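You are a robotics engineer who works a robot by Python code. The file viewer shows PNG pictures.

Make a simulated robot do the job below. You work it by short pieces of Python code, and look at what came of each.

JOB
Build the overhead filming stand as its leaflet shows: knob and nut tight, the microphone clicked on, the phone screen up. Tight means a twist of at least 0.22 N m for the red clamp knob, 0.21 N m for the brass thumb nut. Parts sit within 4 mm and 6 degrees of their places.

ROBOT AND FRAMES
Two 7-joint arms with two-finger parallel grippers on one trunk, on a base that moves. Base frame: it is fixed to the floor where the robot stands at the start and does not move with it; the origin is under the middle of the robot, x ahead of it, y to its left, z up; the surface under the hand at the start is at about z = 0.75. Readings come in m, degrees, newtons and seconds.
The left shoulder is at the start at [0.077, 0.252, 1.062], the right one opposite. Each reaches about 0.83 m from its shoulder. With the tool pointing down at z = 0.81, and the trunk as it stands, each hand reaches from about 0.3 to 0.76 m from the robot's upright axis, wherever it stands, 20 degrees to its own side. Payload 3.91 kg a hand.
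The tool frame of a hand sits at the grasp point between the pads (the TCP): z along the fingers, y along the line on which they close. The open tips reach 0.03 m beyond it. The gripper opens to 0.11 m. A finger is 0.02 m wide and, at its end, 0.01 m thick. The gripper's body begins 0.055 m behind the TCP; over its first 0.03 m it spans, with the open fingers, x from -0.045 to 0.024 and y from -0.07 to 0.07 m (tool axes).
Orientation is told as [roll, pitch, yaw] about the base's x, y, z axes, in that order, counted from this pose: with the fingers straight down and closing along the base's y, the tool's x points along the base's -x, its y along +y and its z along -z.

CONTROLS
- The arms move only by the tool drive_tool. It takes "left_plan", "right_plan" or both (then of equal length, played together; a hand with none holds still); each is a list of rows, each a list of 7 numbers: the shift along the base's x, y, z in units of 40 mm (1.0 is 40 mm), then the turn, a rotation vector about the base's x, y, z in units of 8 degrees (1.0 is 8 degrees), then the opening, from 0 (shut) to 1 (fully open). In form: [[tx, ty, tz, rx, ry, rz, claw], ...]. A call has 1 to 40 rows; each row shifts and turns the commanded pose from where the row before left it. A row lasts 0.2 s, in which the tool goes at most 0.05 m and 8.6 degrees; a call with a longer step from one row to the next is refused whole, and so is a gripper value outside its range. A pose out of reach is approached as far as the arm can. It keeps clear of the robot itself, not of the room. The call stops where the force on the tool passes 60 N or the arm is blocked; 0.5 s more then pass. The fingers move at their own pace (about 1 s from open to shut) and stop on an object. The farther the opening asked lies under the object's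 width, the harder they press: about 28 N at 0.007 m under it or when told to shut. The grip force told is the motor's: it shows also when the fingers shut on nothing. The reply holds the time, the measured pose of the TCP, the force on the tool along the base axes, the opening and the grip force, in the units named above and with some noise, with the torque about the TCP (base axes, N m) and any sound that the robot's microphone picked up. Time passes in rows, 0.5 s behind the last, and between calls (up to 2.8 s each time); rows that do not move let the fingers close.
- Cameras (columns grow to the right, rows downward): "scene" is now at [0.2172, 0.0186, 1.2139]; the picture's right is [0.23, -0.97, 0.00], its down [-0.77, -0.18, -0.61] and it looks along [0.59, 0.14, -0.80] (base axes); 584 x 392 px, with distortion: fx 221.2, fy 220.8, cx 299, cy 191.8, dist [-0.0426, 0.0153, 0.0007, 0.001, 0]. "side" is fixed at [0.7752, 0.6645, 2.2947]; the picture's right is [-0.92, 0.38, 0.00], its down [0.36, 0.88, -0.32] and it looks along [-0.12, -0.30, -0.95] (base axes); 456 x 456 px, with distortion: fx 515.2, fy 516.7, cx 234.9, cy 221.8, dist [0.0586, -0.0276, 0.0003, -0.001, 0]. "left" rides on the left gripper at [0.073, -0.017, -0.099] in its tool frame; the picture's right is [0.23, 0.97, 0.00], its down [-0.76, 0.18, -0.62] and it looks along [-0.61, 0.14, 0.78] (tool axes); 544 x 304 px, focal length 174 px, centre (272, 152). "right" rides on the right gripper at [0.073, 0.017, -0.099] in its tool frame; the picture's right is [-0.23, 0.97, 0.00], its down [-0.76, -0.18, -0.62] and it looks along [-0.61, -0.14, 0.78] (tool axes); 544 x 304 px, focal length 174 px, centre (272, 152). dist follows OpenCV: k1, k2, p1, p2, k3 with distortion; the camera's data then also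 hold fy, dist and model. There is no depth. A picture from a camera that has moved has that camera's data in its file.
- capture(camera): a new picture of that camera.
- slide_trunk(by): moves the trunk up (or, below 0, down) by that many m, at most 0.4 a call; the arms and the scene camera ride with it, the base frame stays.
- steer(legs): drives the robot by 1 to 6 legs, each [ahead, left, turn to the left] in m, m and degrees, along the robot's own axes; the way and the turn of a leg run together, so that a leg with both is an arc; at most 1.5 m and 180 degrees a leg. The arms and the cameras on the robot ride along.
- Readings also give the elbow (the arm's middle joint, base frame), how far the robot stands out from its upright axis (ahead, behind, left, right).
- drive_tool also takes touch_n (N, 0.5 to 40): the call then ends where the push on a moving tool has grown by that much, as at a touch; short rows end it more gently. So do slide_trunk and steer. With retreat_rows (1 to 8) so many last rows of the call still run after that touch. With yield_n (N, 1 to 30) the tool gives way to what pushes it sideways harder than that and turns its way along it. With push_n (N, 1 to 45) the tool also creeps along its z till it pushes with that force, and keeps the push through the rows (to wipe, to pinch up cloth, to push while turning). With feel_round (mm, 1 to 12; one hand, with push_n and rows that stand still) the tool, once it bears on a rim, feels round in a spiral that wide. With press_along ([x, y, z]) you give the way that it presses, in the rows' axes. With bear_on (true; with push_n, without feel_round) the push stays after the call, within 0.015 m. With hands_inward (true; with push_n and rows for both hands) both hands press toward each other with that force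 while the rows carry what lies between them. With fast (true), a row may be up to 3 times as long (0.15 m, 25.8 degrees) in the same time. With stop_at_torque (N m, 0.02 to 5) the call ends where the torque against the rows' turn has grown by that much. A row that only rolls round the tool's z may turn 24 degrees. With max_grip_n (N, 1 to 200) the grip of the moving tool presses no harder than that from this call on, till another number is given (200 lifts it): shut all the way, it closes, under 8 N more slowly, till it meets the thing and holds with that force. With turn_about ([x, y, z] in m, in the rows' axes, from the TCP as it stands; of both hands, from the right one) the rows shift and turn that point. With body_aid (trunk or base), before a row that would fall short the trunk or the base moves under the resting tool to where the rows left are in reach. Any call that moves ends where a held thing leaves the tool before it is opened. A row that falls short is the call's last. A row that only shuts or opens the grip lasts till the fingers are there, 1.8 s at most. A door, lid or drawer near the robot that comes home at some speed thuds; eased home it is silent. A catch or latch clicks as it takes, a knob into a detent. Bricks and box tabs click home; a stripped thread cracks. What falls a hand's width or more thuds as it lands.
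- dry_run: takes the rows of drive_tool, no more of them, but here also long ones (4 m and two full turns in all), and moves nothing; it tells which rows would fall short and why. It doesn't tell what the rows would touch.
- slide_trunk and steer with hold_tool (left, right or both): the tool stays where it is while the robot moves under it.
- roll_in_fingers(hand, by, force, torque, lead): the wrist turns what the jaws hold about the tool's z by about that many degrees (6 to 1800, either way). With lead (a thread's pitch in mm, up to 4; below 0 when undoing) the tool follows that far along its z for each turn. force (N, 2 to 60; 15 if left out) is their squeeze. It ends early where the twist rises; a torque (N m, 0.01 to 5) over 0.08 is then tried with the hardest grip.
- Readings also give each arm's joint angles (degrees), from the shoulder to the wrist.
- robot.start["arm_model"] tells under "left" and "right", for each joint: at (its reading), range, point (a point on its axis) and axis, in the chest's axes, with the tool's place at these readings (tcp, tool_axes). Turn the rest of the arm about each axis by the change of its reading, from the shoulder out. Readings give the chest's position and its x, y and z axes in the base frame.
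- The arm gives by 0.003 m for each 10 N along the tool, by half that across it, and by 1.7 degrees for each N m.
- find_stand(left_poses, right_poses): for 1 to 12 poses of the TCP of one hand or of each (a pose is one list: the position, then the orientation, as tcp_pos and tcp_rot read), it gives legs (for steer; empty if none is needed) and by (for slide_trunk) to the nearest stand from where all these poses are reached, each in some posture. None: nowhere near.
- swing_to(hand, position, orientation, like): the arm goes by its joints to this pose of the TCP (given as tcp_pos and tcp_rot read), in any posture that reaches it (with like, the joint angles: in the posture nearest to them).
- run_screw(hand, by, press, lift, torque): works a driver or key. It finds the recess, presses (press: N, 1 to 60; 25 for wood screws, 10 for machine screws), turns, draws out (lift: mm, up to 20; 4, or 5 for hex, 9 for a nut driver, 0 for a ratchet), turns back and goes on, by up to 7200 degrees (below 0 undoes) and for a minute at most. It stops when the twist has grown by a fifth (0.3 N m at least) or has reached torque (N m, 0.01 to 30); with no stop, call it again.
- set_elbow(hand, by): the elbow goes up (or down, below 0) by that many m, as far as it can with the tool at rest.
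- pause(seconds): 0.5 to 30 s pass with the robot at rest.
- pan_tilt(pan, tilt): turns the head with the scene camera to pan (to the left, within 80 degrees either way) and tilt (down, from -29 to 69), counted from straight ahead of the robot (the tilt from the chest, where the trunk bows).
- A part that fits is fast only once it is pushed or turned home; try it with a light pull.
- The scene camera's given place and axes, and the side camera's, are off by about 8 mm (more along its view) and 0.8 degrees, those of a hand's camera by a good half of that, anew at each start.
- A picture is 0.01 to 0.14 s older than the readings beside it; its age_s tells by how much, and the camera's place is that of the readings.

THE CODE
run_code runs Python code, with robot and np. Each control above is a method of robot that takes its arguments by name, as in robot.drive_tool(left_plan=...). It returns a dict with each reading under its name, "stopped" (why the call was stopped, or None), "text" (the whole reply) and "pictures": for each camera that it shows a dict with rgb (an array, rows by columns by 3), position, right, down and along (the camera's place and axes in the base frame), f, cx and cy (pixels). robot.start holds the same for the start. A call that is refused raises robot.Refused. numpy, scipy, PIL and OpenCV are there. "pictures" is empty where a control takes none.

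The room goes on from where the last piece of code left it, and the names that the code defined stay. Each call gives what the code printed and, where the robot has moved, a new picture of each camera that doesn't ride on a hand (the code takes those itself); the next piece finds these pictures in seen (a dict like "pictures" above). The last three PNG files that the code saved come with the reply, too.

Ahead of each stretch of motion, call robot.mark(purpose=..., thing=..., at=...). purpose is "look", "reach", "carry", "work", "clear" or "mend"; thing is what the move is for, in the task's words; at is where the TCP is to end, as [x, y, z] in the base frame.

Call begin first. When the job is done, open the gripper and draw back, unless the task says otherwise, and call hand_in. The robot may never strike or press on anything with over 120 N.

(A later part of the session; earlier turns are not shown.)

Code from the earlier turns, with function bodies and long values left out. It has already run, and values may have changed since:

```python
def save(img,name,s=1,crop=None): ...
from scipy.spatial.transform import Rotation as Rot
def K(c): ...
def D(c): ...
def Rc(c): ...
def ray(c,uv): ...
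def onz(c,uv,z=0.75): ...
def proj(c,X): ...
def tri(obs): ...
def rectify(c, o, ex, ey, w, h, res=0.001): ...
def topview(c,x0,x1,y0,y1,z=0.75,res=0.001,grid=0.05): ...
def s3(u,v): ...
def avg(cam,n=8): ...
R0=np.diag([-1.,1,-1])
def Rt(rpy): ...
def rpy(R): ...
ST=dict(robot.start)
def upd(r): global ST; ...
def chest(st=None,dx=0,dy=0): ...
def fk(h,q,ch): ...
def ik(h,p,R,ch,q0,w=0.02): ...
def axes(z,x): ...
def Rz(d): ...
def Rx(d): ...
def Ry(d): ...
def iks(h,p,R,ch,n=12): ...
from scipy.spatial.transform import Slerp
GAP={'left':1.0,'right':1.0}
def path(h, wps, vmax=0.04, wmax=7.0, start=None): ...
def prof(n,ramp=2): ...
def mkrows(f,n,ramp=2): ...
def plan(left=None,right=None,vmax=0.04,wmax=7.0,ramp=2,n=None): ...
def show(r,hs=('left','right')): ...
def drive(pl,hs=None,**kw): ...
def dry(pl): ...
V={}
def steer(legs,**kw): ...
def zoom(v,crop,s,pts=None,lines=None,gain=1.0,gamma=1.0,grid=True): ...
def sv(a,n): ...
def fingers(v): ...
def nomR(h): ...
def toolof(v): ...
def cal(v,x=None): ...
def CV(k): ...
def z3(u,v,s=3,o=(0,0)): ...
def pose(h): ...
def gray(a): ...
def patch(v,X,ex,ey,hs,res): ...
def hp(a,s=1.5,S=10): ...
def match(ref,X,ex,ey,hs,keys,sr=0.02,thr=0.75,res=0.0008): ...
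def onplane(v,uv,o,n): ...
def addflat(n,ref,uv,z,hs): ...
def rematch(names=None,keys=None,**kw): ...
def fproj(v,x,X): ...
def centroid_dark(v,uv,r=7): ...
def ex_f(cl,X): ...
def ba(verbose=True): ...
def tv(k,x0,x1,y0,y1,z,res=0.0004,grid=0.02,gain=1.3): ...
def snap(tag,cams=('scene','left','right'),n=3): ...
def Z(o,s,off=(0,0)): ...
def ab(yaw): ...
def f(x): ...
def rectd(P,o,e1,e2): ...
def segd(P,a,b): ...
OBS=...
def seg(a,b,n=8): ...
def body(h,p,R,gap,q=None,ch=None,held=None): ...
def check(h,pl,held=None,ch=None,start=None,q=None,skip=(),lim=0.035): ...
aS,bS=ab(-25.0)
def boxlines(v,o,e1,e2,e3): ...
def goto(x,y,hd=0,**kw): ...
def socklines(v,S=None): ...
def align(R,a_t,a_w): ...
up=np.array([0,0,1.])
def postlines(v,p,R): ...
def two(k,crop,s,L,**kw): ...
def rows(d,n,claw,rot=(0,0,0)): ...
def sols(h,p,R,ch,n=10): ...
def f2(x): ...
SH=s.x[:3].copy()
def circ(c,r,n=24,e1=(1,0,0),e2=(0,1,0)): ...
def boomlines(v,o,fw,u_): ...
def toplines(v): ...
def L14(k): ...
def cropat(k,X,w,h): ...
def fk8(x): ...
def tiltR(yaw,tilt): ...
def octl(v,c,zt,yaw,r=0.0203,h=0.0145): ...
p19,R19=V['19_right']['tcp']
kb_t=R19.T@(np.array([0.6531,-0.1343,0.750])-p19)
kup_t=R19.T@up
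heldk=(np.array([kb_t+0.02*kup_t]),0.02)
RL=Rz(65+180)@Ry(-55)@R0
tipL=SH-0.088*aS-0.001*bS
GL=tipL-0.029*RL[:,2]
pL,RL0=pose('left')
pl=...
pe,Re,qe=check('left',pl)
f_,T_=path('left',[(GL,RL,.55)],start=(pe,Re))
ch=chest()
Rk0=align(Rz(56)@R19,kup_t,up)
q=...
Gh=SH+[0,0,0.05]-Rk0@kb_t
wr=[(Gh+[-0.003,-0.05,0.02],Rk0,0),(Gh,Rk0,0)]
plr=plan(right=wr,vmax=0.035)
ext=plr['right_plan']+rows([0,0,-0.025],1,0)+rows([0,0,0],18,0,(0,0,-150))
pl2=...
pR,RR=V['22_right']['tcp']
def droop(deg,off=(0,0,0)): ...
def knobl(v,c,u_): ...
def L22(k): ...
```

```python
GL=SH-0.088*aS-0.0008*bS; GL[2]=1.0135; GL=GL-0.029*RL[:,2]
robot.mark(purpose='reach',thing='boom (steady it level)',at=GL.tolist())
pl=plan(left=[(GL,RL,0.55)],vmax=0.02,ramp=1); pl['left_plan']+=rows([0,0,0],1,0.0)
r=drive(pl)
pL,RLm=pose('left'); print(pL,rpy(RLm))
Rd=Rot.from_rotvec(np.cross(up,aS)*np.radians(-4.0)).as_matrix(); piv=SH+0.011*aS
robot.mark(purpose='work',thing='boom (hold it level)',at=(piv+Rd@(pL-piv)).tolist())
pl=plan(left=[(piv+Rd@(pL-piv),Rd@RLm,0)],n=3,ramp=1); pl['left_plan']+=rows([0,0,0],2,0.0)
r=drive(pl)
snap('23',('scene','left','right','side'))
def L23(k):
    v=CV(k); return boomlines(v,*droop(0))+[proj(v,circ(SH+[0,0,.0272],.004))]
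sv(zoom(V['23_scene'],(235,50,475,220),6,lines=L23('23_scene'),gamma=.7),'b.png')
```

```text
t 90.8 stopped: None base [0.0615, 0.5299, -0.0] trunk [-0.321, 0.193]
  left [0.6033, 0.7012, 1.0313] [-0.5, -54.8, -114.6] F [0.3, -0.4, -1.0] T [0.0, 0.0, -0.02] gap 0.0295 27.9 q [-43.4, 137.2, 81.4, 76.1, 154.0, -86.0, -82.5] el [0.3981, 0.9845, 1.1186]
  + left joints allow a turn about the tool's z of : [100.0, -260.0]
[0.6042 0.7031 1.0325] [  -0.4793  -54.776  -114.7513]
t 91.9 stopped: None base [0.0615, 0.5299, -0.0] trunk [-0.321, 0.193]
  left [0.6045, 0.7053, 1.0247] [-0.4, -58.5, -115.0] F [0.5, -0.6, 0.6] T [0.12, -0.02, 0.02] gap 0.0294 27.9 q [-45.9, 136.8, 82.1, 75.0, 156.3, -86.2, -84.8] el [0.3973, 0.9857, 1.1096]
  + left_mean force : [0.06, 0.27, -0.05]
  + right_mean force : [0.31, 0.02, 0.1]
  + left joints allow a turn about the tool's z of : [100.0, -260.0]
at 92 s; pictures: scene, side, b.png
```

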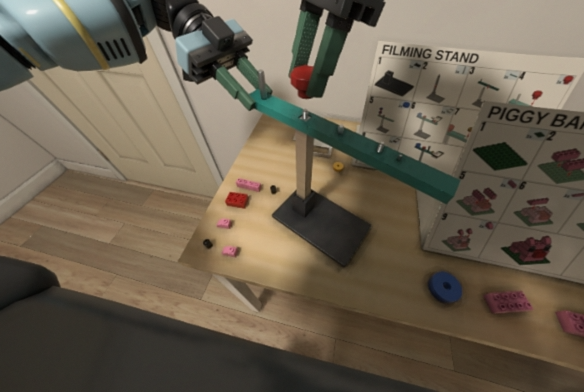

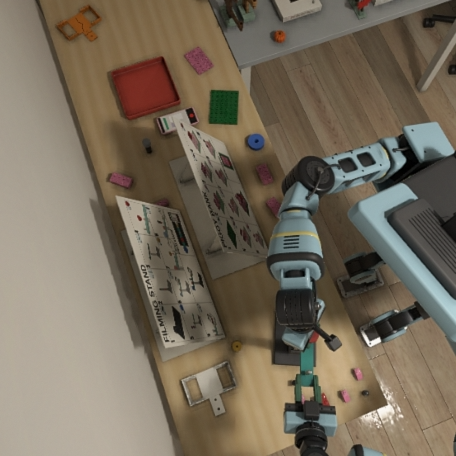

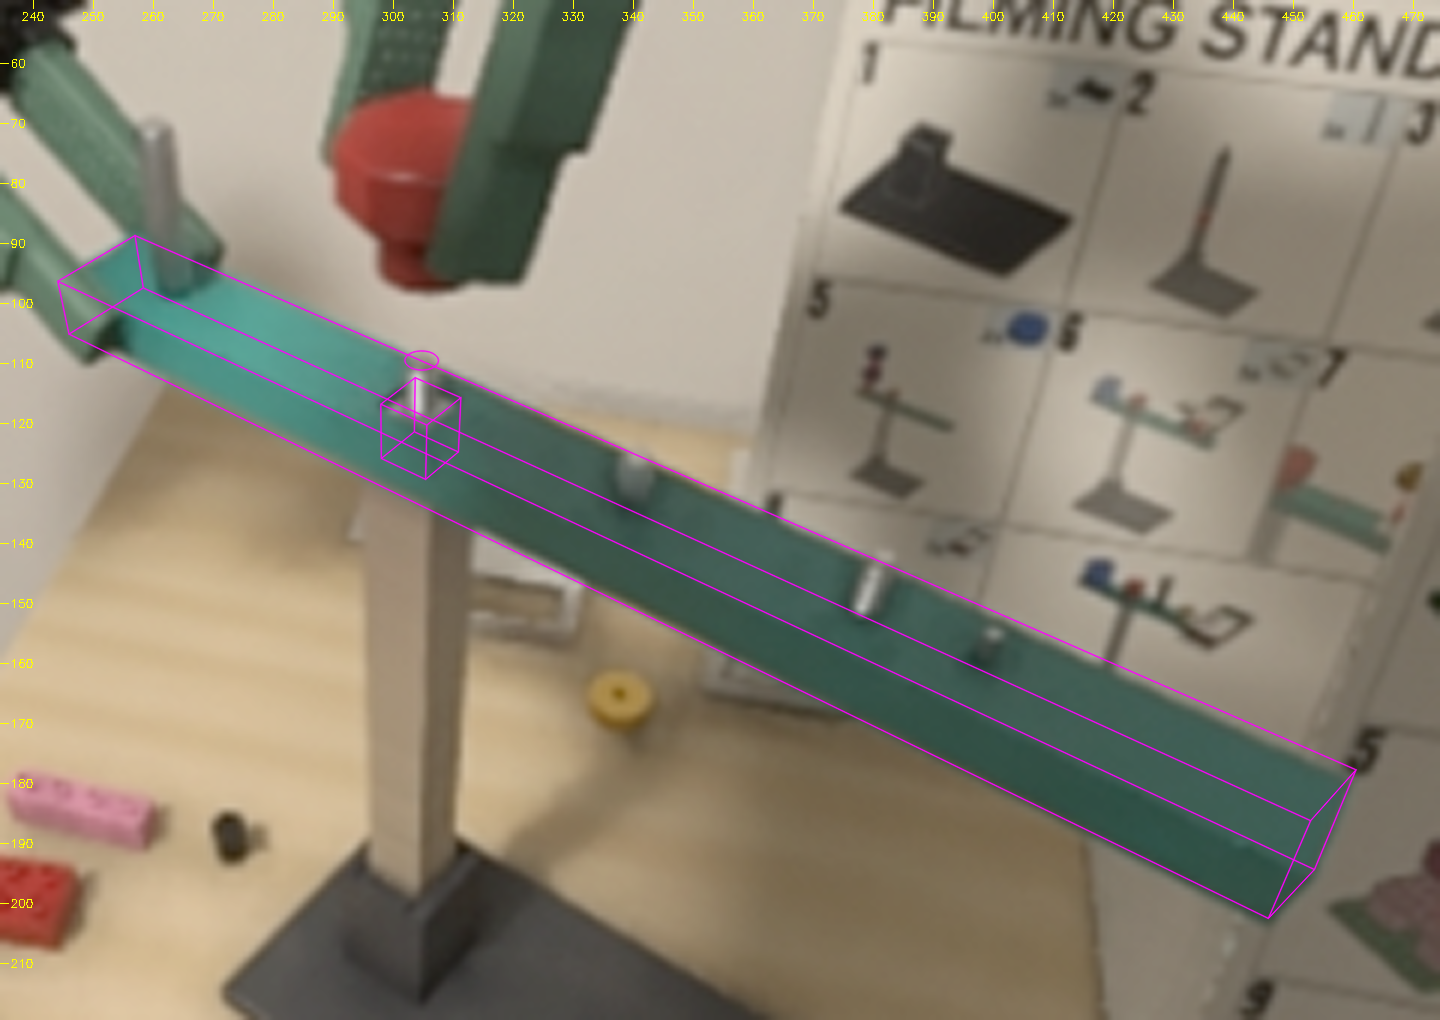

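```python
robot.mark(purpose='carry',thing='red clamp knob',at=[0.5607,0.5978,1.065])
T0=np.array([0.5576,0.6011,1.0])
pl=plan(right=[(T0+[0,0,0.036]-Rk0@kb_t,Rk0,0)],vmax=0.005,ramp=0)
pl['right_plan']+=rows([0,0,-0.02],8,0)
r=drive(pl,hs=('left','right'),touch_n=3)
snap('24',('scene','left','right'))
pR,RR=V['24_right']['tcp']; print(pR+RR@kb_t,RR@kup_t)
sv(np.hstack([zoom(V['24_scene'],(270,60,340,140),9,gamma=.7),zoom(V['24_left'],(230,105,300,185),9,gamma=.7)]),'a.png')
```

```text
t 94.8 stopped: stopped in row 11 (right hand): the force on the tool changed by as much as was asked; the commanded pose now lies on the row's line, as far along as the tool got base [0.0615, 0.5299, -0.0] trunk [-0.32, 0.194]
  left [0.6044, 0.7055, 1.025] [-0.3, -58.4, -115.1] F [-0.2, 0.2, 0.6] T [0.02, -0.03, 0.01] gap 0.0294 28.0 q [-45.8, 136.8, 82.1, 75.0, 156.2, -86.2, -84.7] el [0.3971, 0.9852, 1.1052]
  right [0.5603, 0.5964, 1.0593] [0.1, 17.4, -49.8] F [0.8, 0.0, 0.1] T [-0.03, 0.02, 0.0] gap 0.04 27.7 q [144.9, 2.9, -90.7, 67.7, -54.0, 90.7, -62.4] el [0.4495, 0.2868, 1.1857]
  + right joints allow a turn about the tool's z of : [250.0, -110.0]
  + stopped in row 11 (right hand) : the force on the tool changed by as much as was asked; the commanded pose now lies on the row's line, as far along as the tool got
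[0.5579 0.6013 1.0208] [-0.0029  0.0002  1.    ]
at 95 s; pictures: scene, side, a.png
```

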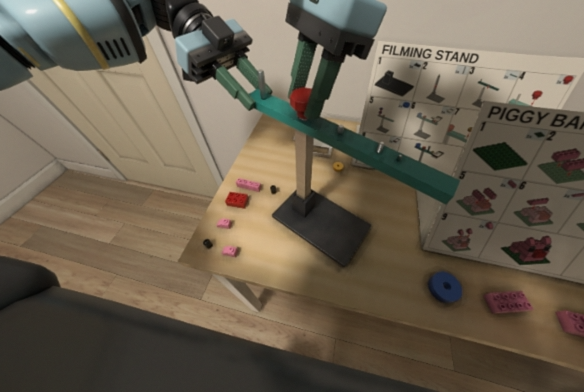

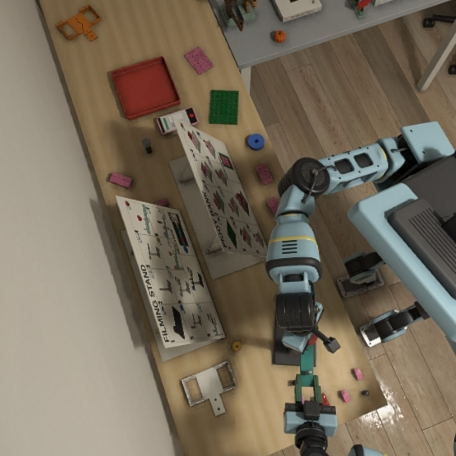

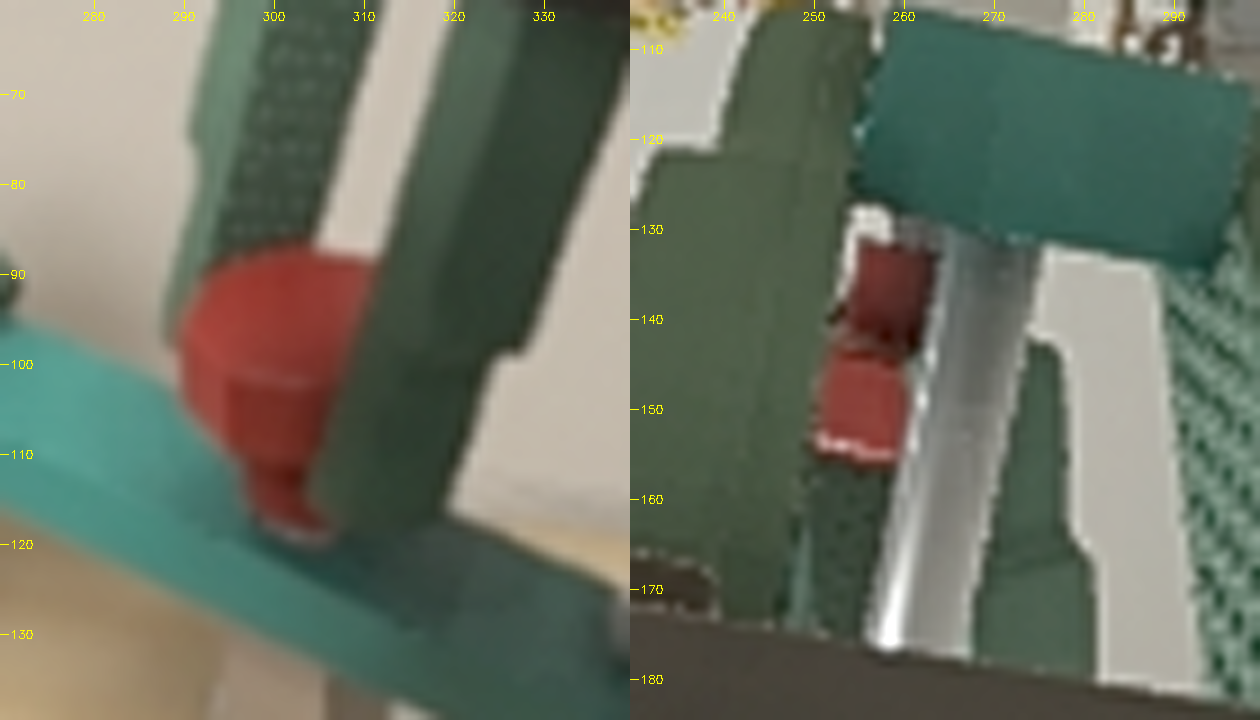

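```python
robot.mark(purpose='work',thing='red clamp knob',at=[0.5575,0.601,1.058])
ta=(RR@kb_t).tolist()
pl={'right_plan':rows([0,0,-0.001],1,0)+rows([0,0,-0.001],18,0,(0,0,-144))}
r=drive(pl,hs=('left','right'),turn_about=ta,stop_at_torque=0.2)
snap('25',('scene','left','right'))
pR,RR=V['25_right']['tcp']; print(pR+RR@kb_t,RR@kup_t)
sv(np.hstack([zoom(V['25_scene'],(270,60,340,140),9,gamma=.7),zoom(V['25_left'],(230,105,300,185),9,gamma=.7)]),'a.png')
sv(np.hstack([zoom(V[k],(220,100,320,180),6,gamma=.7) for k in('24_right','25_right')]),'b.png')
```

```text
t 99.1 stopped: None base [0.0615, 0.5299, -0.0] trunk [-0.32, 0.194]
  left [0.6043, 0.7055, 1.0251] [-0.4, -58.3, -114.9] F [1.0, 0.2, 0.3] T [0.05, -0.04, 0.09] gap 0.0294 28.6 q [-45.7, 136.7, 82.1, 75.1, 156.2, -86.1, -84.6] el [0.3974, 0.9851, 1.1058]
  right [0.5507, 0.6019, 1.0595] [0.0, 17.6, 165.9] F [-0.4, -0.7, 5.4] T [-0.07, -0.04, 0.02] gap 0.04 28.5 q [155.9, -2.2, -97.5, 80.7, -73.2, 89.1, 94.7] el [0.4203, 0.3187, 1.2327]
  + right joints allow a turn about the tool's z of : [80.0, -260.0]
[0.5571 0.6026 1.0194] [-0.0016  0.0001  1.    ]
at 99 s; pictures: scene, side, a.png, b.png
```

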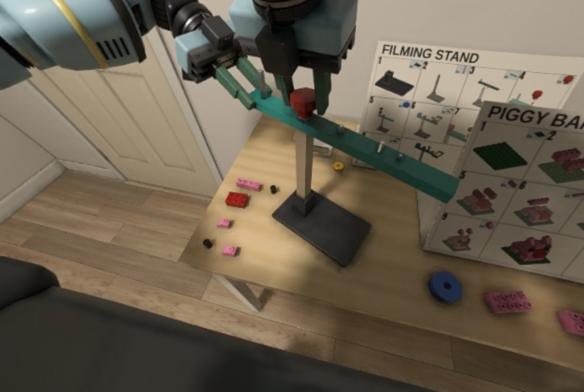

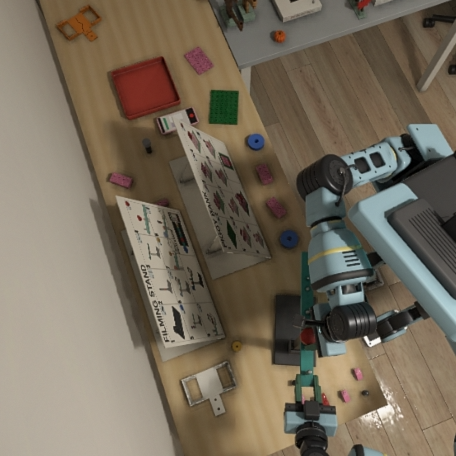

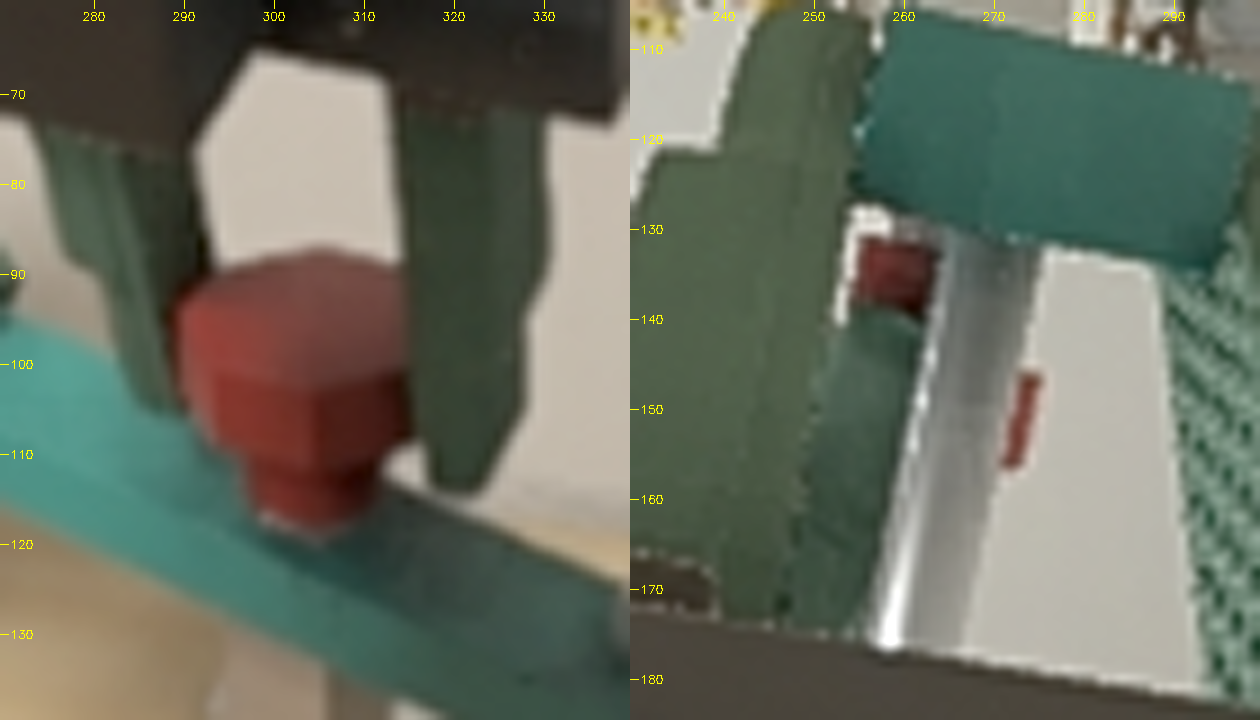

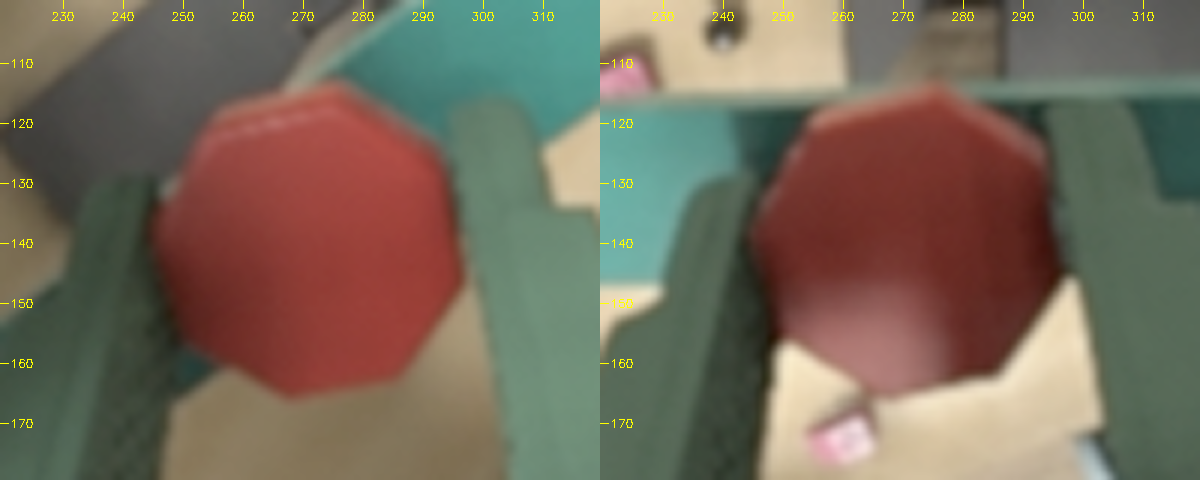

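```python
GAP['right']=0.5
yaw=rpy(RR)[2]; Rv=Rt([0,0,yaw+20]); Gv=np.array([0.5576,0.6015,1.0615])
pl=plan(right=[(Gv,Rv,0.5)],n=4,ramp=1)
pl['right_plan']=rows([0,0,0.0012],1,0.0)+rows([0,0,0],1,0.5)+pl['right_plan']+rows([0,0,0],8,0.5,(0,0,160))
dry(pl); r=drive(pl)
snap('26',('left','right','scene')); print(V['26_right']['tcp'][0],rpy(V['26_right']['tcp'][1]))
sv(np.hstack([zoom(V['26_scene'],(270,60,340,140),9,gamma=.7),zoom(V['26_left'],(230,105,300,185),9,gamma=.7)]),'a.png')
p,R=V['26_right']['tcp']
sv(two('26_right',(220,100,320,180),7,octl(CV('26_right'),p,1.0502,yaw),gamma=.7),'b.png')
```

```text
{'right_plan': 15} every row is in reach
t 102.7 stopped: None base [0.0615, 0.5299, -0.0] trunk [-0.32, 0.194]
  right [0.5577, 0.5994, 1.0607] [0.1, -0.5, -14.0] F [-0.4, 0.1, -0.3] T [0.01, 0.05, -0.01] gap 0.0552 0.0 q [141.7, -2.9, -81.1, 68.4, -75.2, 103.8, -91.3] el [0.4517, 0.3231, 1.1686]
  + right joints allow a turn about the tool's z of : [270.0, -80.0]
[0.5603 0.6009 1.0583] [  0.0654  -0.4793 -14.0316]
at 103 s; pictures: scene, side, a.png, b.png
```

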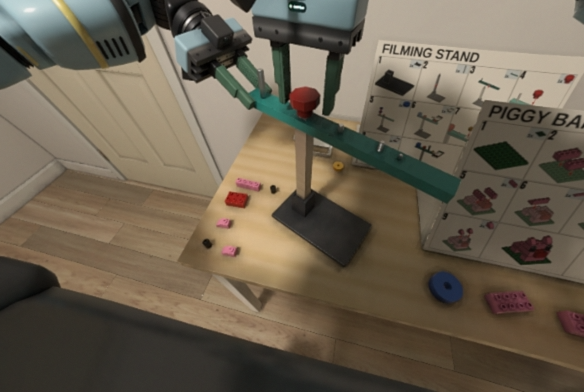

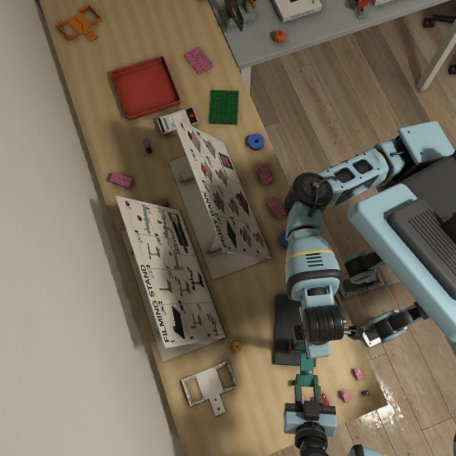

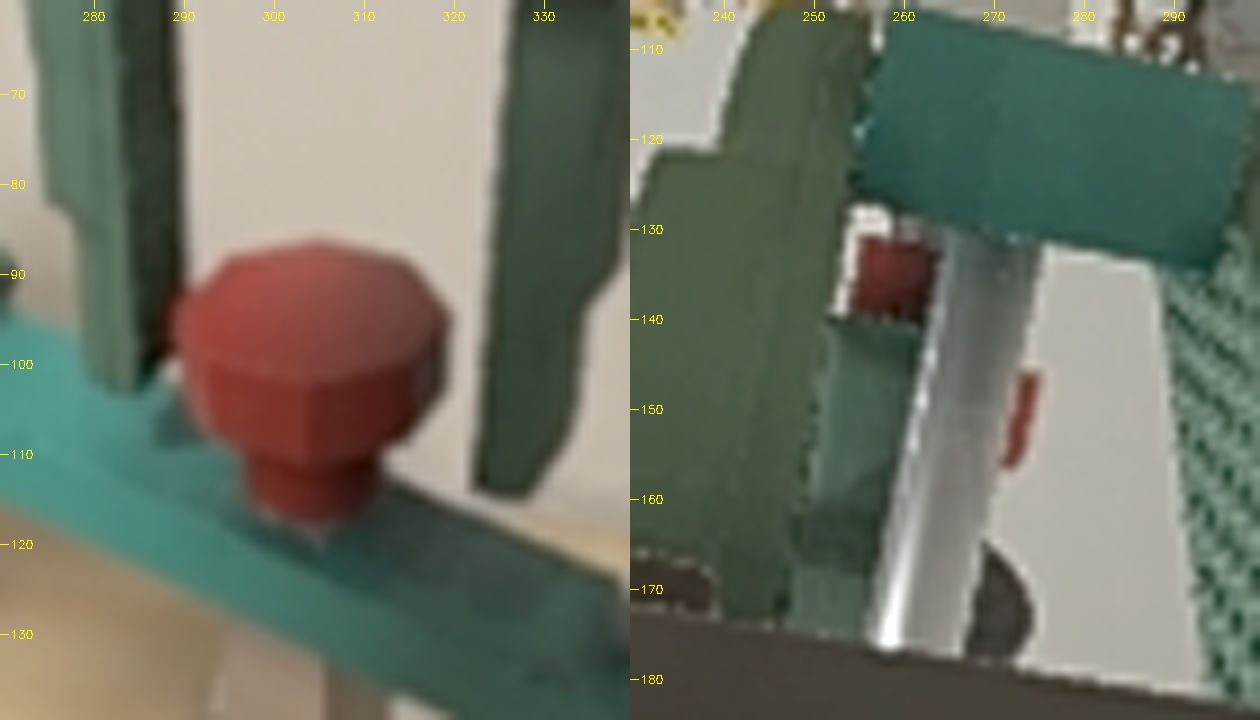

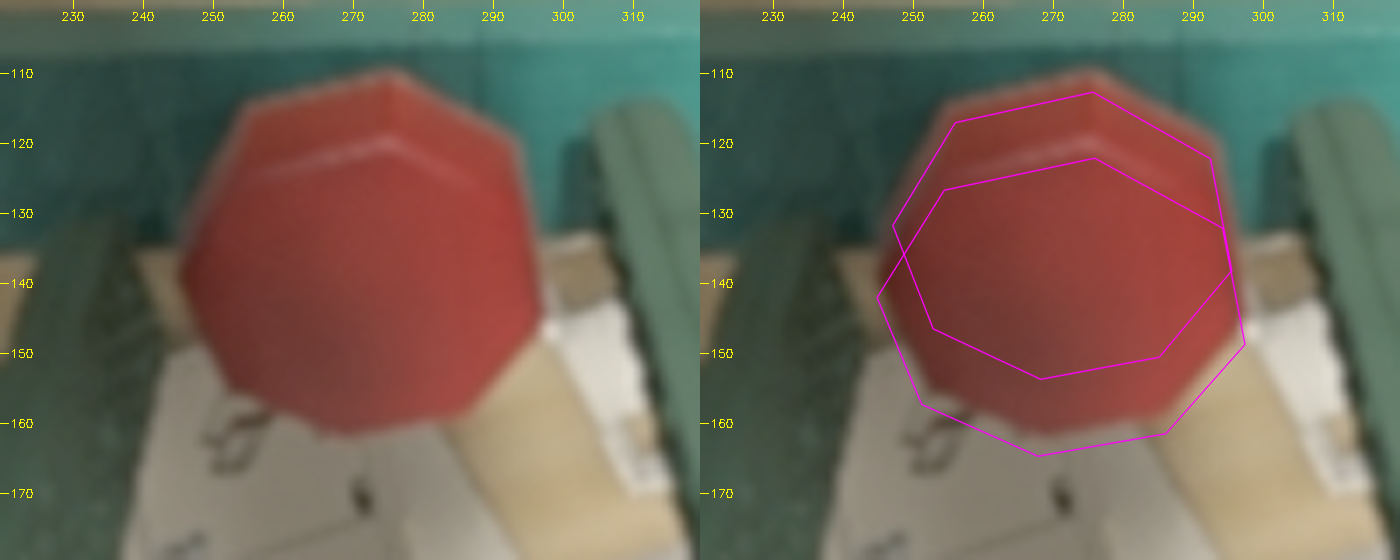

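```python
r=upd(robot.roll_in_fingers(hand='right',by=1440,force=20,torque=0.30,lead=1.25)); show(r)
print(r['text'][:600])
snap('27',('left','right','scene'))
sv(np.hstack([zoom(V['27_scene'],(270,60,340,140),9,gamma=.7),zoom(V['27_left'],(230,105,300,185),9,gamma=.7)]),'a.png')
```

```text
t 165.2 stopped: None base [0.0615, 0.5299, -0.0] trunk [-0.318, 0.196]
  left [0.6045, 0.7056, 1.025] [-0.4, -58.4, -114.9] F [0.7, 0.5, 1.1] T [0.01, -0.02, 0.03] gap 0.0294 28.6 q [-45.6, 136.7, 82.2, 75.1, 156.3, -86.3, -84.6] el [0.3977, 0.9846, 1.105]
  right [0.5553, 0.6012, 1.0553] [-0.2, 0.2, 95.6] F [-0.1, 0.6, -0.5] T [0.02, -0.04, 0.03] gap 0.0613 0.1 q [144.8, -2.6, -86.2, 68.9, -70.4, 100.3, 158.5] el [0.4458, 0.319, 1.1813]
  + left_mean force : [0.04, -0.04, 0.54]
  + right_mean force : [-0.02, 0.05, 0.07]
  + fingers rolled : 1150.0
  + strokes : 7
time_s: 165.2
left_tcp_pos: [0.6045, 0.7056, 1.025]
left_tcp_rot: [-0.4, -58.4, -114.9]
left_contact_force: [0.7, 0.5, 1.1]
left_mean force: [0.04, -0.04, 0.54]
left_torque: [0.01, -0.02, 0.03]
left_finger_gap: 0.0294
left_grip_force: 28.6
left_joint angles: [-45.6, 136.7, 82.2, 75.1, 156.3, -86.3, -84.6]
left_elbow: [0.3977, 0.9846, 1.105]
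right_tcp_pos: [0.5553, 0.6012, 1.0553]
right_tcp_rot: [-0.2, 0.2, 95.6]
right_contact_force: [-0.1, 0.6, -0.5]
right_mean force: [-0.02, 0.05, 0.07]
right_torque: [0.02, -0.04, 0.03]
right_finger_gap: 0.0613
right_grip_force: 0.1
right_joint angles: [144.8
at 165 s; pictures: scene, side, a.png
```

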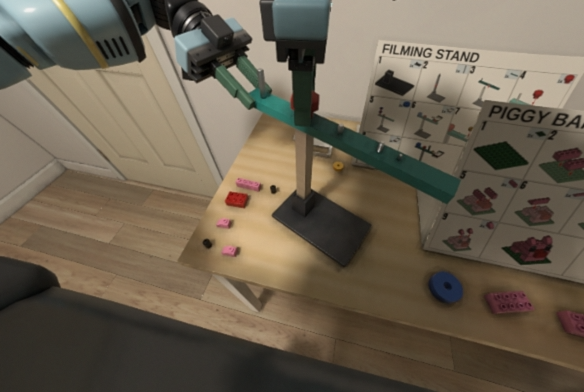

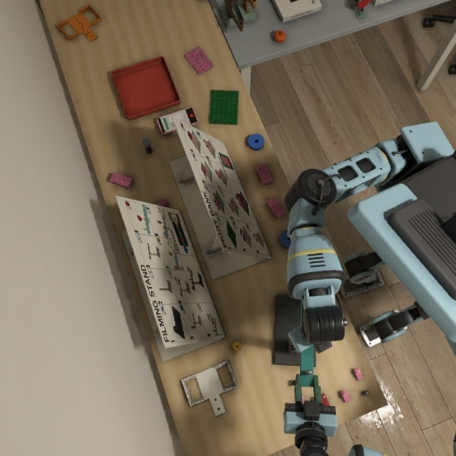

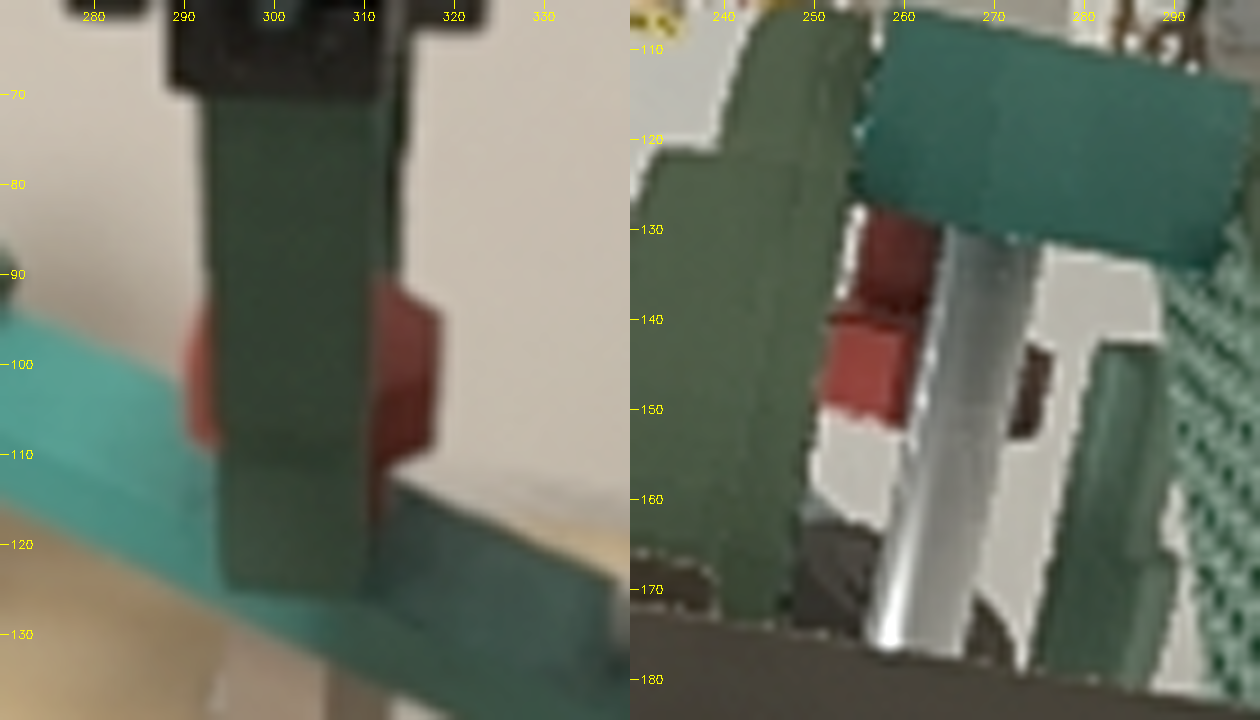

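```python
print(r['text'][600:]); print([k for k in r])
```

```text
, -2.6, -86.2, 68.9, -70.4, 100.3, 158.5]
right_elbow: [0.4458, 0.319, 1.1813]
trunk travel left (down, up): [-0.318, 0.196]
robot x, y, heading: [0.0615, 0.5299, -0.0]
stands out: [0.671, 0.313, 0.529, 0.309]
chest position: [0.1232, 0.5254, 1.0662]
chest axes: [[0.8421, 0.0013, -0.5394], [-0.0015, 1.0, 0.0], [0.5394, 0.0008, 0.8421]]
head pan, tilt: [13.3, 52.8]
fingers rolled: 1150.0
strokes: 7
['stopped', 'text', 'time_s', 'left_tcp_pos', 'left_tcp_rot', 'left_contact_force', 'left_mean force', 'left_torque', 'left_finger_gap', 'left_grip_force', 'left_joint angles', 'left_elbow', 'right_tcp_pos', 'right_tcp_rot', 'right_contact_force', 'right_mean force', 'right_torque', 'right_finger_gap', 'right_grip_force', 'right_joint angles', 'right_elbow', 'trunk travel left (down, up)', 'robot x, y, heading', 'stands out', 'chest position', 'chest axes', 'head pan, tilt', 'fingers rolled', 'strokes', 'pictures']
at 165 s; pictures: none, as the robot has not moved
```

```python
r=upd(robot.roll_in_fingers(hand='right',by=540,force=20,torque=0.30,lead=1.25)); show(r)
snap('28',('left','right','scene'))
sv(np.hstack([zoom(V['28_scene'],(270,60,340,140),9,gamma=.7),zoom(V['28_left'],(230,105,300,185),9,gamma=.7)]),'a.png')
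```

```text
t 197.2 stopped: the twist at the wrist rose to the torque asked for base [0.0615, 0.5299, -0.0] trunk [-0.318, 0.196]
  left [0.6044, 0.7049, 1.0243] [-0.2, -58.7, -114.9] F [-0.5, -1.7, -0.7] T [-0.09, 0.01, 0.11] gap 0.0294 27.5 q [-45.7, 136.7, 82.2, 75.2, 156.4, -86.1, -84.6] el [0.3992, 0.99, 1.1071]
  right [0.5549, 0.6017, 1.0549] [-0.6, 0.2, -111.6] F [0.1, -0.1, -1.0] T [0.03, 0.02, 0.02] gap 0.0614 0.0 q [137.2, -3.8, -75.0, 68.6, -80.3, 107.9, 7.6] el [0.4561, 0.3277, 1.1449]
  + left_mean force : [-0.47, -1.45, 0.0]
  + right_mean force : [0.3, -0.16, 0.13]
  + fingers rolled : 184.0
  + strokes : 4
at 197 s; pictures: scene, side, a.png
```

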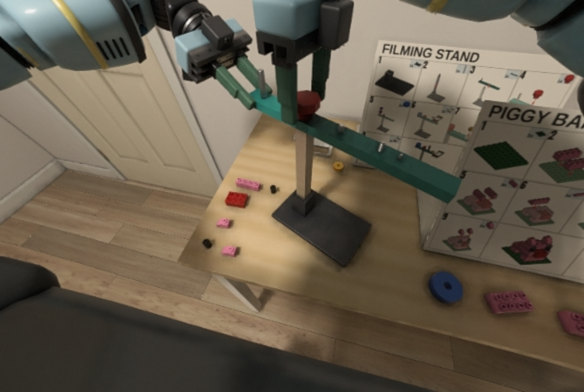

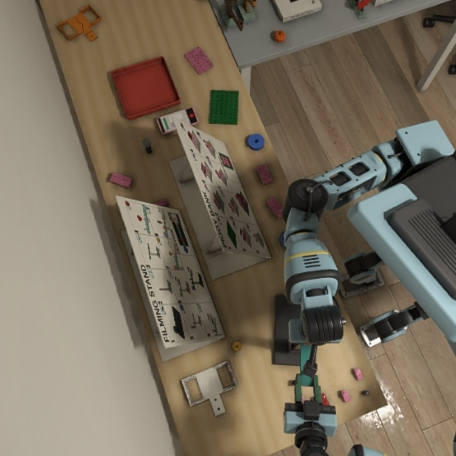

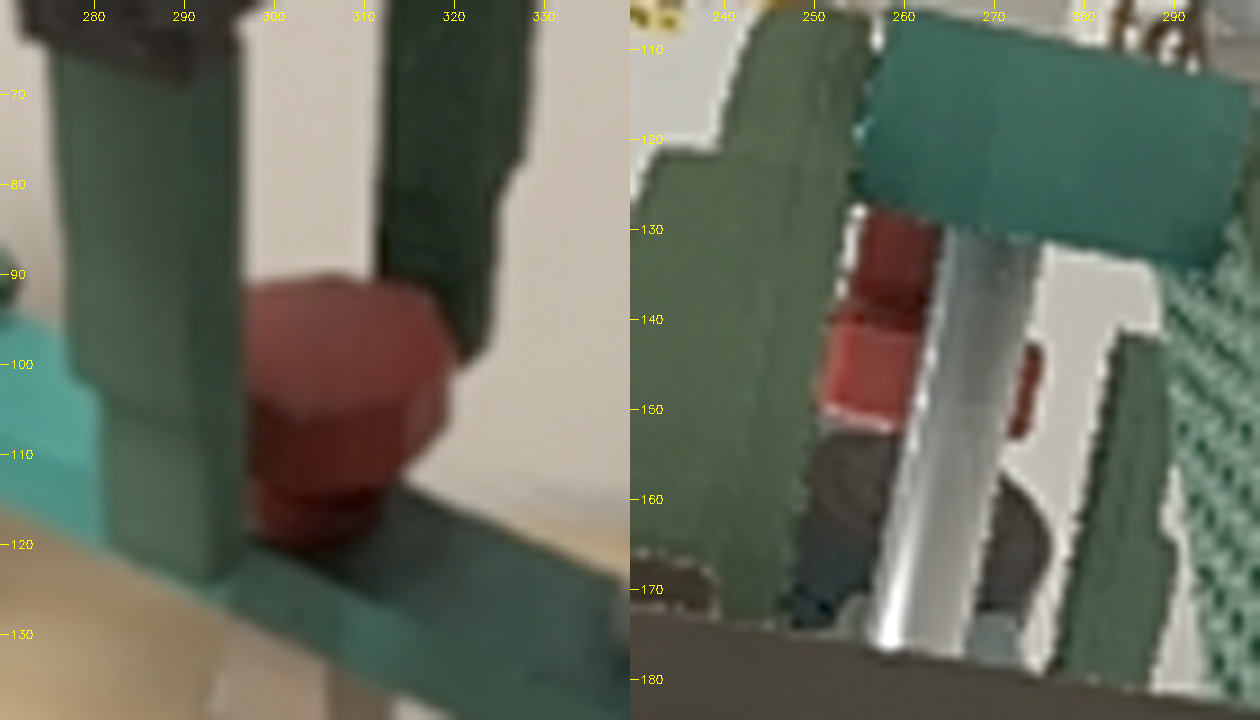

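```python
Cc=np.array([0.83,0.61,0.755])
ims=[zoom(V[k],cropat(k,Cc,70,55),8,gamma=1.3) for k in('6_scene','10_left','17_left','10_side','6_right','1_scene')]
sv(np.vstack([np.hstack(ims[:3]),np.hstack(ims[3:])]),'a.png')
sv(np.hstack([tv(k,0.68,0.92,0.50,0.71,0.754,0.0004,gain=1) for k in('10_side','10_left','6_scene')]),'b.png')
sv(np.vstack([np.hstack([tv(k,0.395,0.49,0.245,0.35,0.768,0.00025) for k in('0_left','6_right','6_scene','10_side')]),np.hstack([tv(k,0.36,0.455,-0.10,0.005,0.768,0.00025) for k in('0_right','1_right','17_scene','0_side')])]),'c.png')
```

```text
Traceback (most recent call last):
  File "code53", line 6, in <module>
    sv(np.vstack([np.hstack([tv(k,0.395,0.49,0.245,0.35,0.768,0.00025) for k in('0_left','6_right','6_scene','10_side')]),np.hstack([tv(k,0.36,0.455,-0.10,0.005,0.768,0.00025) for k in('0_right','1_right','17_scene','0_side')])]),'c.png')
       ~~~~~~~~~^^^^^^^^^^^^^^^^^^^^^^^^^^^^^^^^^^^^^^^^^^^^^^^^^^^^^^^^^^^^^^^^^^^^^^^^^^^^^^^^^^^^^^^^^^^^^^^^^^^^^^^^^^^^^^^^^^^^^^^^^^^^^^^^^^^^^^^^^^^^^^^^^^^^^^^^^^^^^^^^^^^^^^^^^^^^^^^^^^^^^^^^^^^^^^^^^^^^^^^^^^^^^^^^^^^^^
ValueError: all the input array dimensions except for the concatenation axis must match exactly, but along dimension 1, the array at index 0 has size 1676 and the array at index 1 has size 1680
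at 197 s; pictures: a.png, b.png
```

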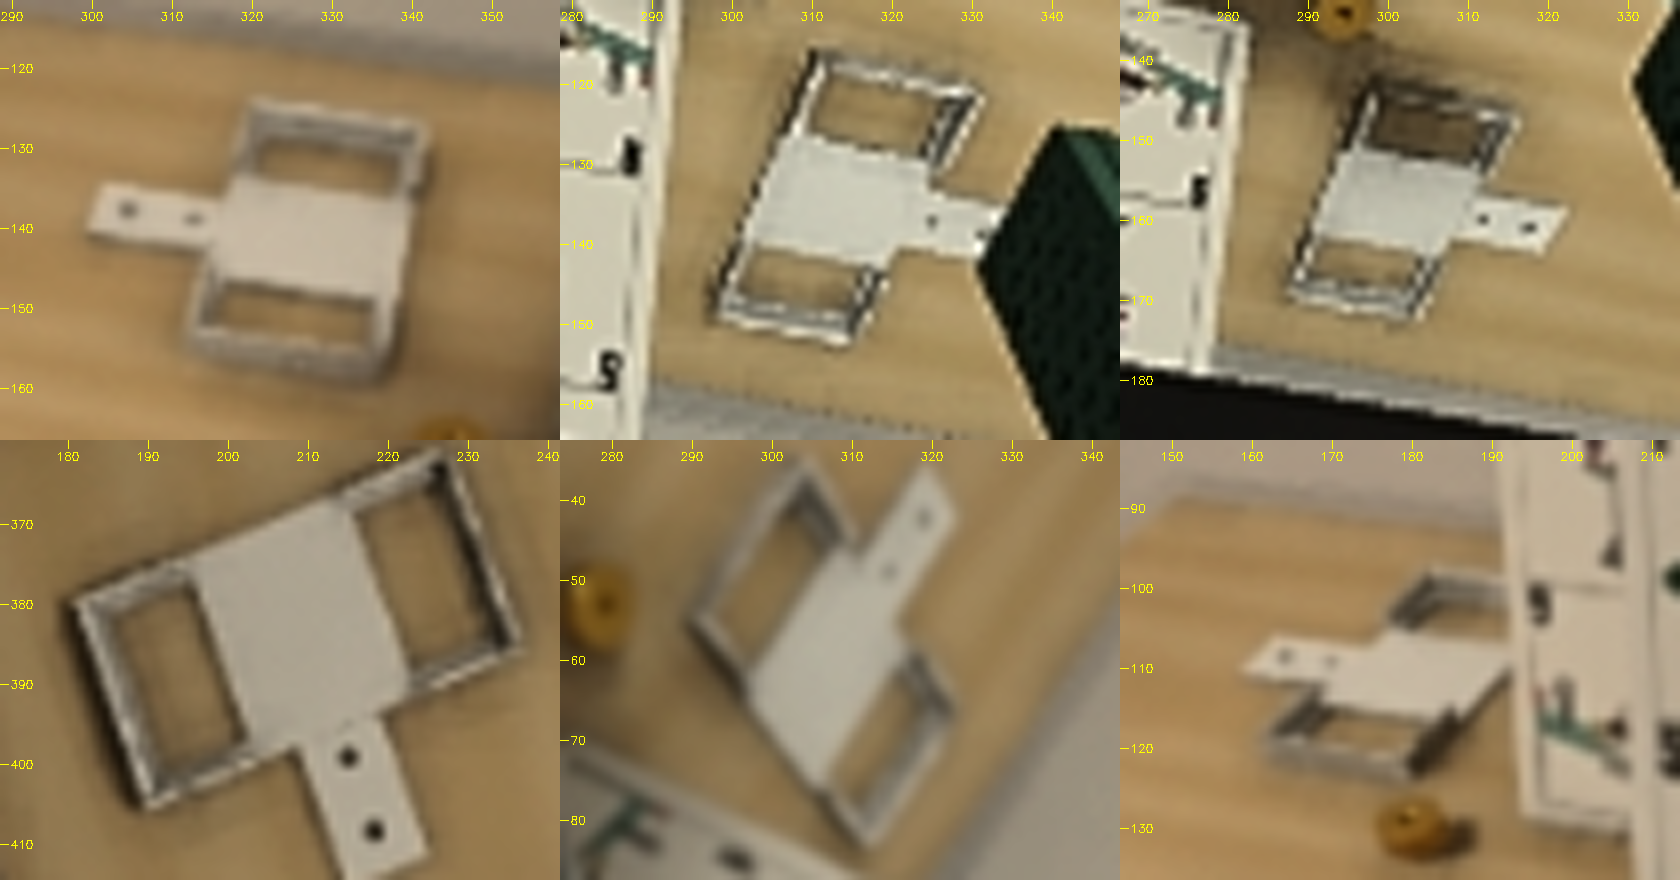

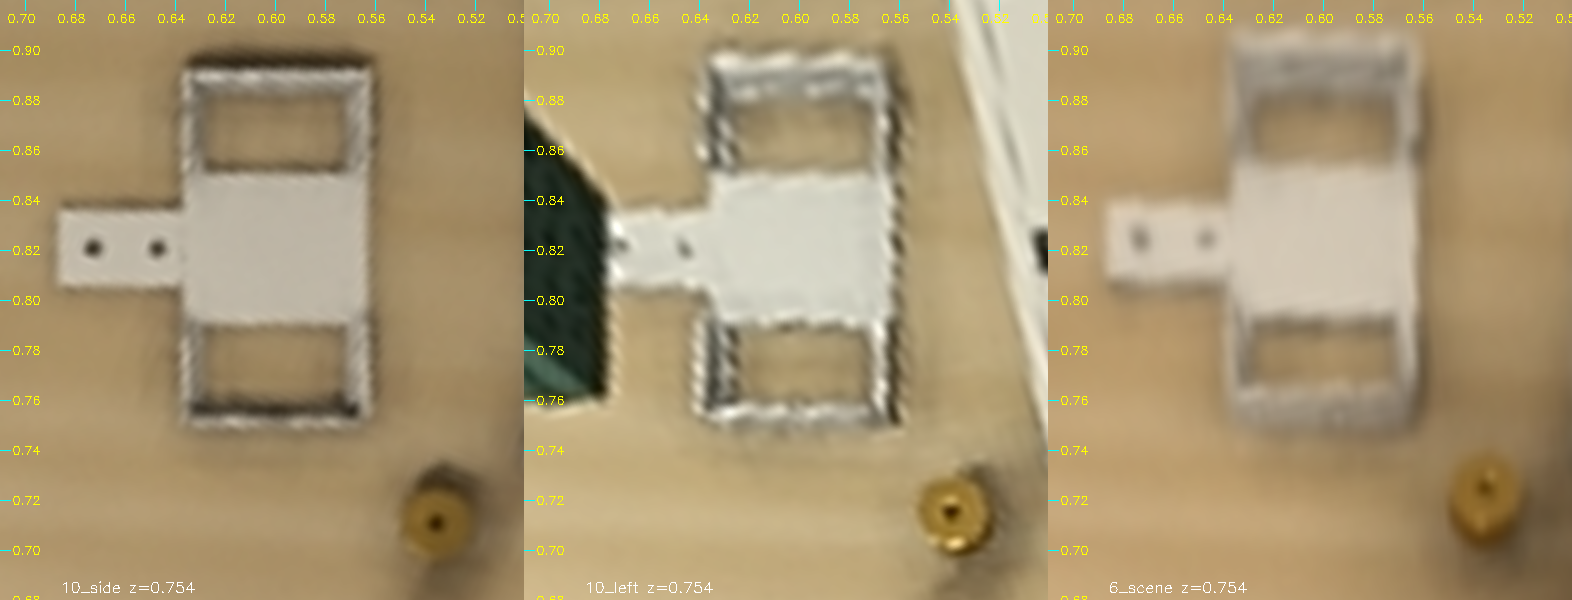

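```python
def grid(rows_):
    R_=[]
    for r_ in rows_:
        h=min(i.shape[0] for i in r_); R_.append(np.hstack([i[:h] for i in r_]))
    w=max(i.shape[1] for i in R_); return np.vstack([np.pad(i,((0,0),(0,w-i.shape[1]),(0,0))) for i in R_])
sv(grid([[tv(k,0.395,0.49,0.245,0.35,0.768,0.00025) for k in('0_left','6_right','28_scene','10_side')],[tv(k,0.36,0.455,-0.10,0.005,0.768,0.00025) for k in('0_right','1_right','17_scene','0_side')]]),'c.png')
```

```text
at 197 s; pictures: c.png
```

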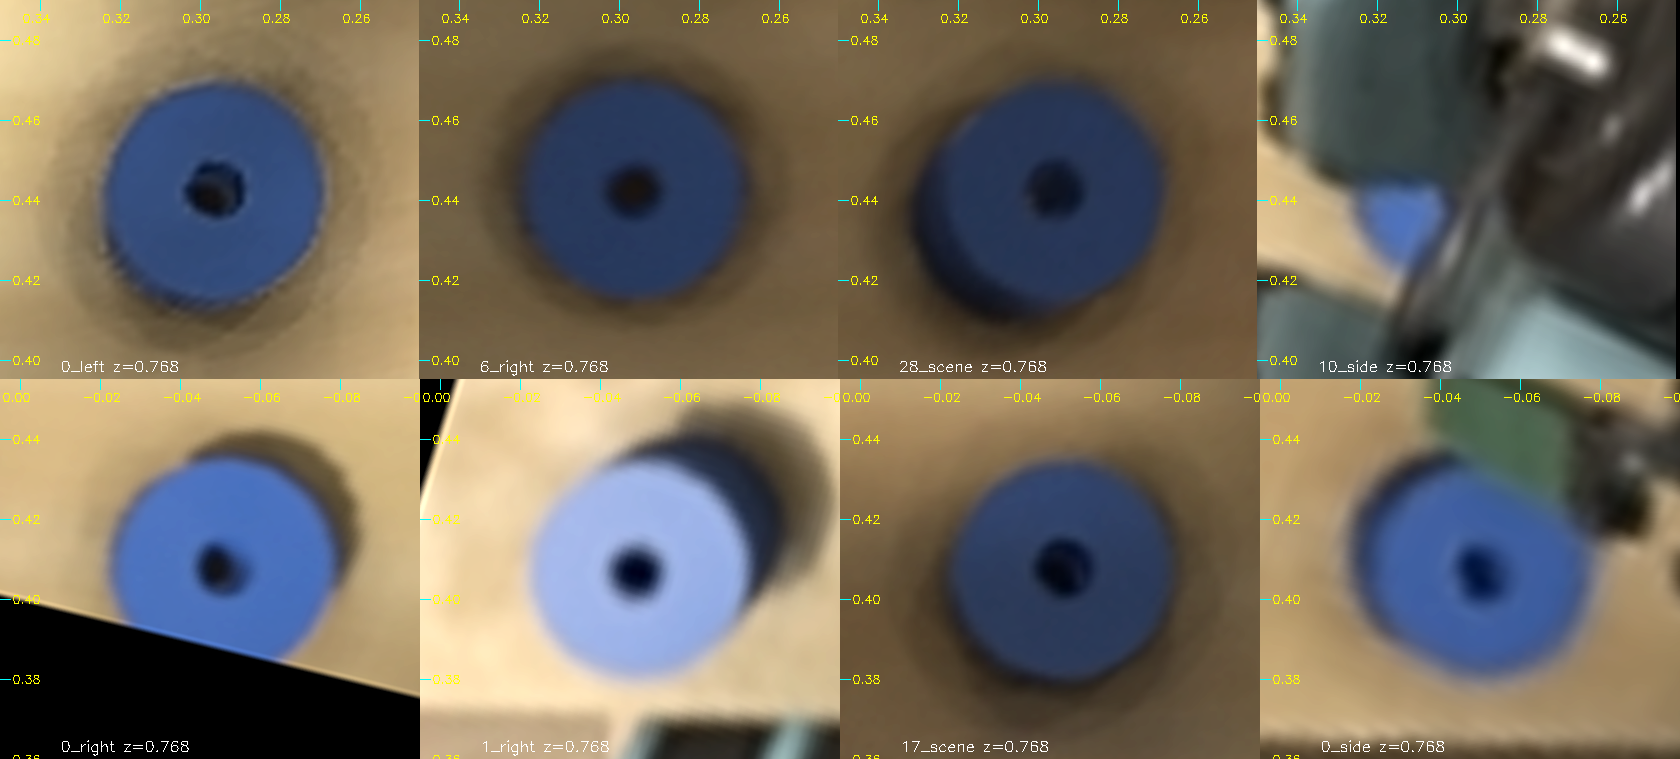

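```python
def pose(h):
    v=dict(robot.capture(camera=h)['pictures'][h]); v['cam']=h; p,R=toolof(v)
    return (p+np.array(ST[h+'_tcp_pos']))/2,R
OBS['knob']=lambda P:segd(P,SH+[0,0,.03],SH+[0,0,.036])-0.02
Rw=tiltR(-130,25); W1=np.array([0.4425,0.2958,0.7625]); Gw=W1-0.0235*Rw[:,2]; print(Gw,rpy(Rw))
PIN=SH-0.082*aS
pL,RLm=pose('left'); pR,RR=pose('right'); bx,by,_=ST['robot x, y, heading']
GAP['left']=0.55; GAP['right']=0.56
RLc=Rt([0,0,-90])
wl=[(pL-0.06*RLm[:,2],RLm,0.55),([bx+0.45,by+0.48,1.12],RLc,0.5)]
wr=[(pR+[0,0,0.045],RR,0.56),([0.43,0.32,1.085],Rw,0.7),([0.415,0.27,0.93],Rw,0.72),(Gw-0.045*Rw[:,2],Rw,0.72)]
pl=plan(left=wl,right=wr,vmax=0.04)
pl['left_plan']=rows([0,0,0],1,0.55)+pl['left_plan']; pl['right_plan']=rows([0,0,0],1,0.56)+pl['right_plan']
dry(pl); pe,Re,qe=check('right',pl); check('left',pl)
Gp1=PIN+[0,0,0.016+0.0125]-0.0235*Rw[:,2]
f_,T_=path('right',[(Gw,Rw,0),([0.415,0.27,0.93],Rw,0),([0.42,0.30,1.11],Rw,0),(Gp1+[0,0,0.07],Rw,0),(Gp1,Rw,0)],start=(pe,Re)); ex=mkrows(f_,int(T_)+3)
check('right',{'right_plan':ex},None,None,(pe,Re),qe)
```

```text
[0.4361 0.2882 0.7838] [   0.   25. -130.]
{'left_plan': 21, 'right_plan': 21} right hand would fall short: row 16, 17, 18, 19, 20 (row 16: joint 4 at its end (1 is at the shoulder); short by 0.019 m and 0.0 degrees; the last pose is in reach with the trunk moved by 0.05 m; with body_aid the robot looks for a place from which the rows are in reach)
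right ikerr 27.6 q end [ 102.   80.  -83.  142. -106.   60.   13.] elbow [ 0.22 -0.05  1.03] near {('fing', 'post'): (0.011, 0), ('fing', 'boom'): (0.016, 0), ('fing', 'knob'): (0.006, 0)}
left ikerr 0.0 q end [  -0.  114.   58.   87.  110. -113.  -72.] elbow [0.24 1.07 1.18] near {('fing', 'boom'): (0.011, 0), ('fing', 'pin'): (0.023, 0)}
right ikerr 26.6 q end [143.  -2. -86.  76. -83.  76.  30.] elbow [0.45 0.31 1.17] near {('fing', 'table'): (0.004, 1), ('fing', 'knob'): (0.034, 17), ('fing', 'pin'): (0.002, 22), ('fing', 'boom'): (-0.0, 23), ('body', 'knob'): (0.027, 23)}
at 197 s; pictures: scene, side
```

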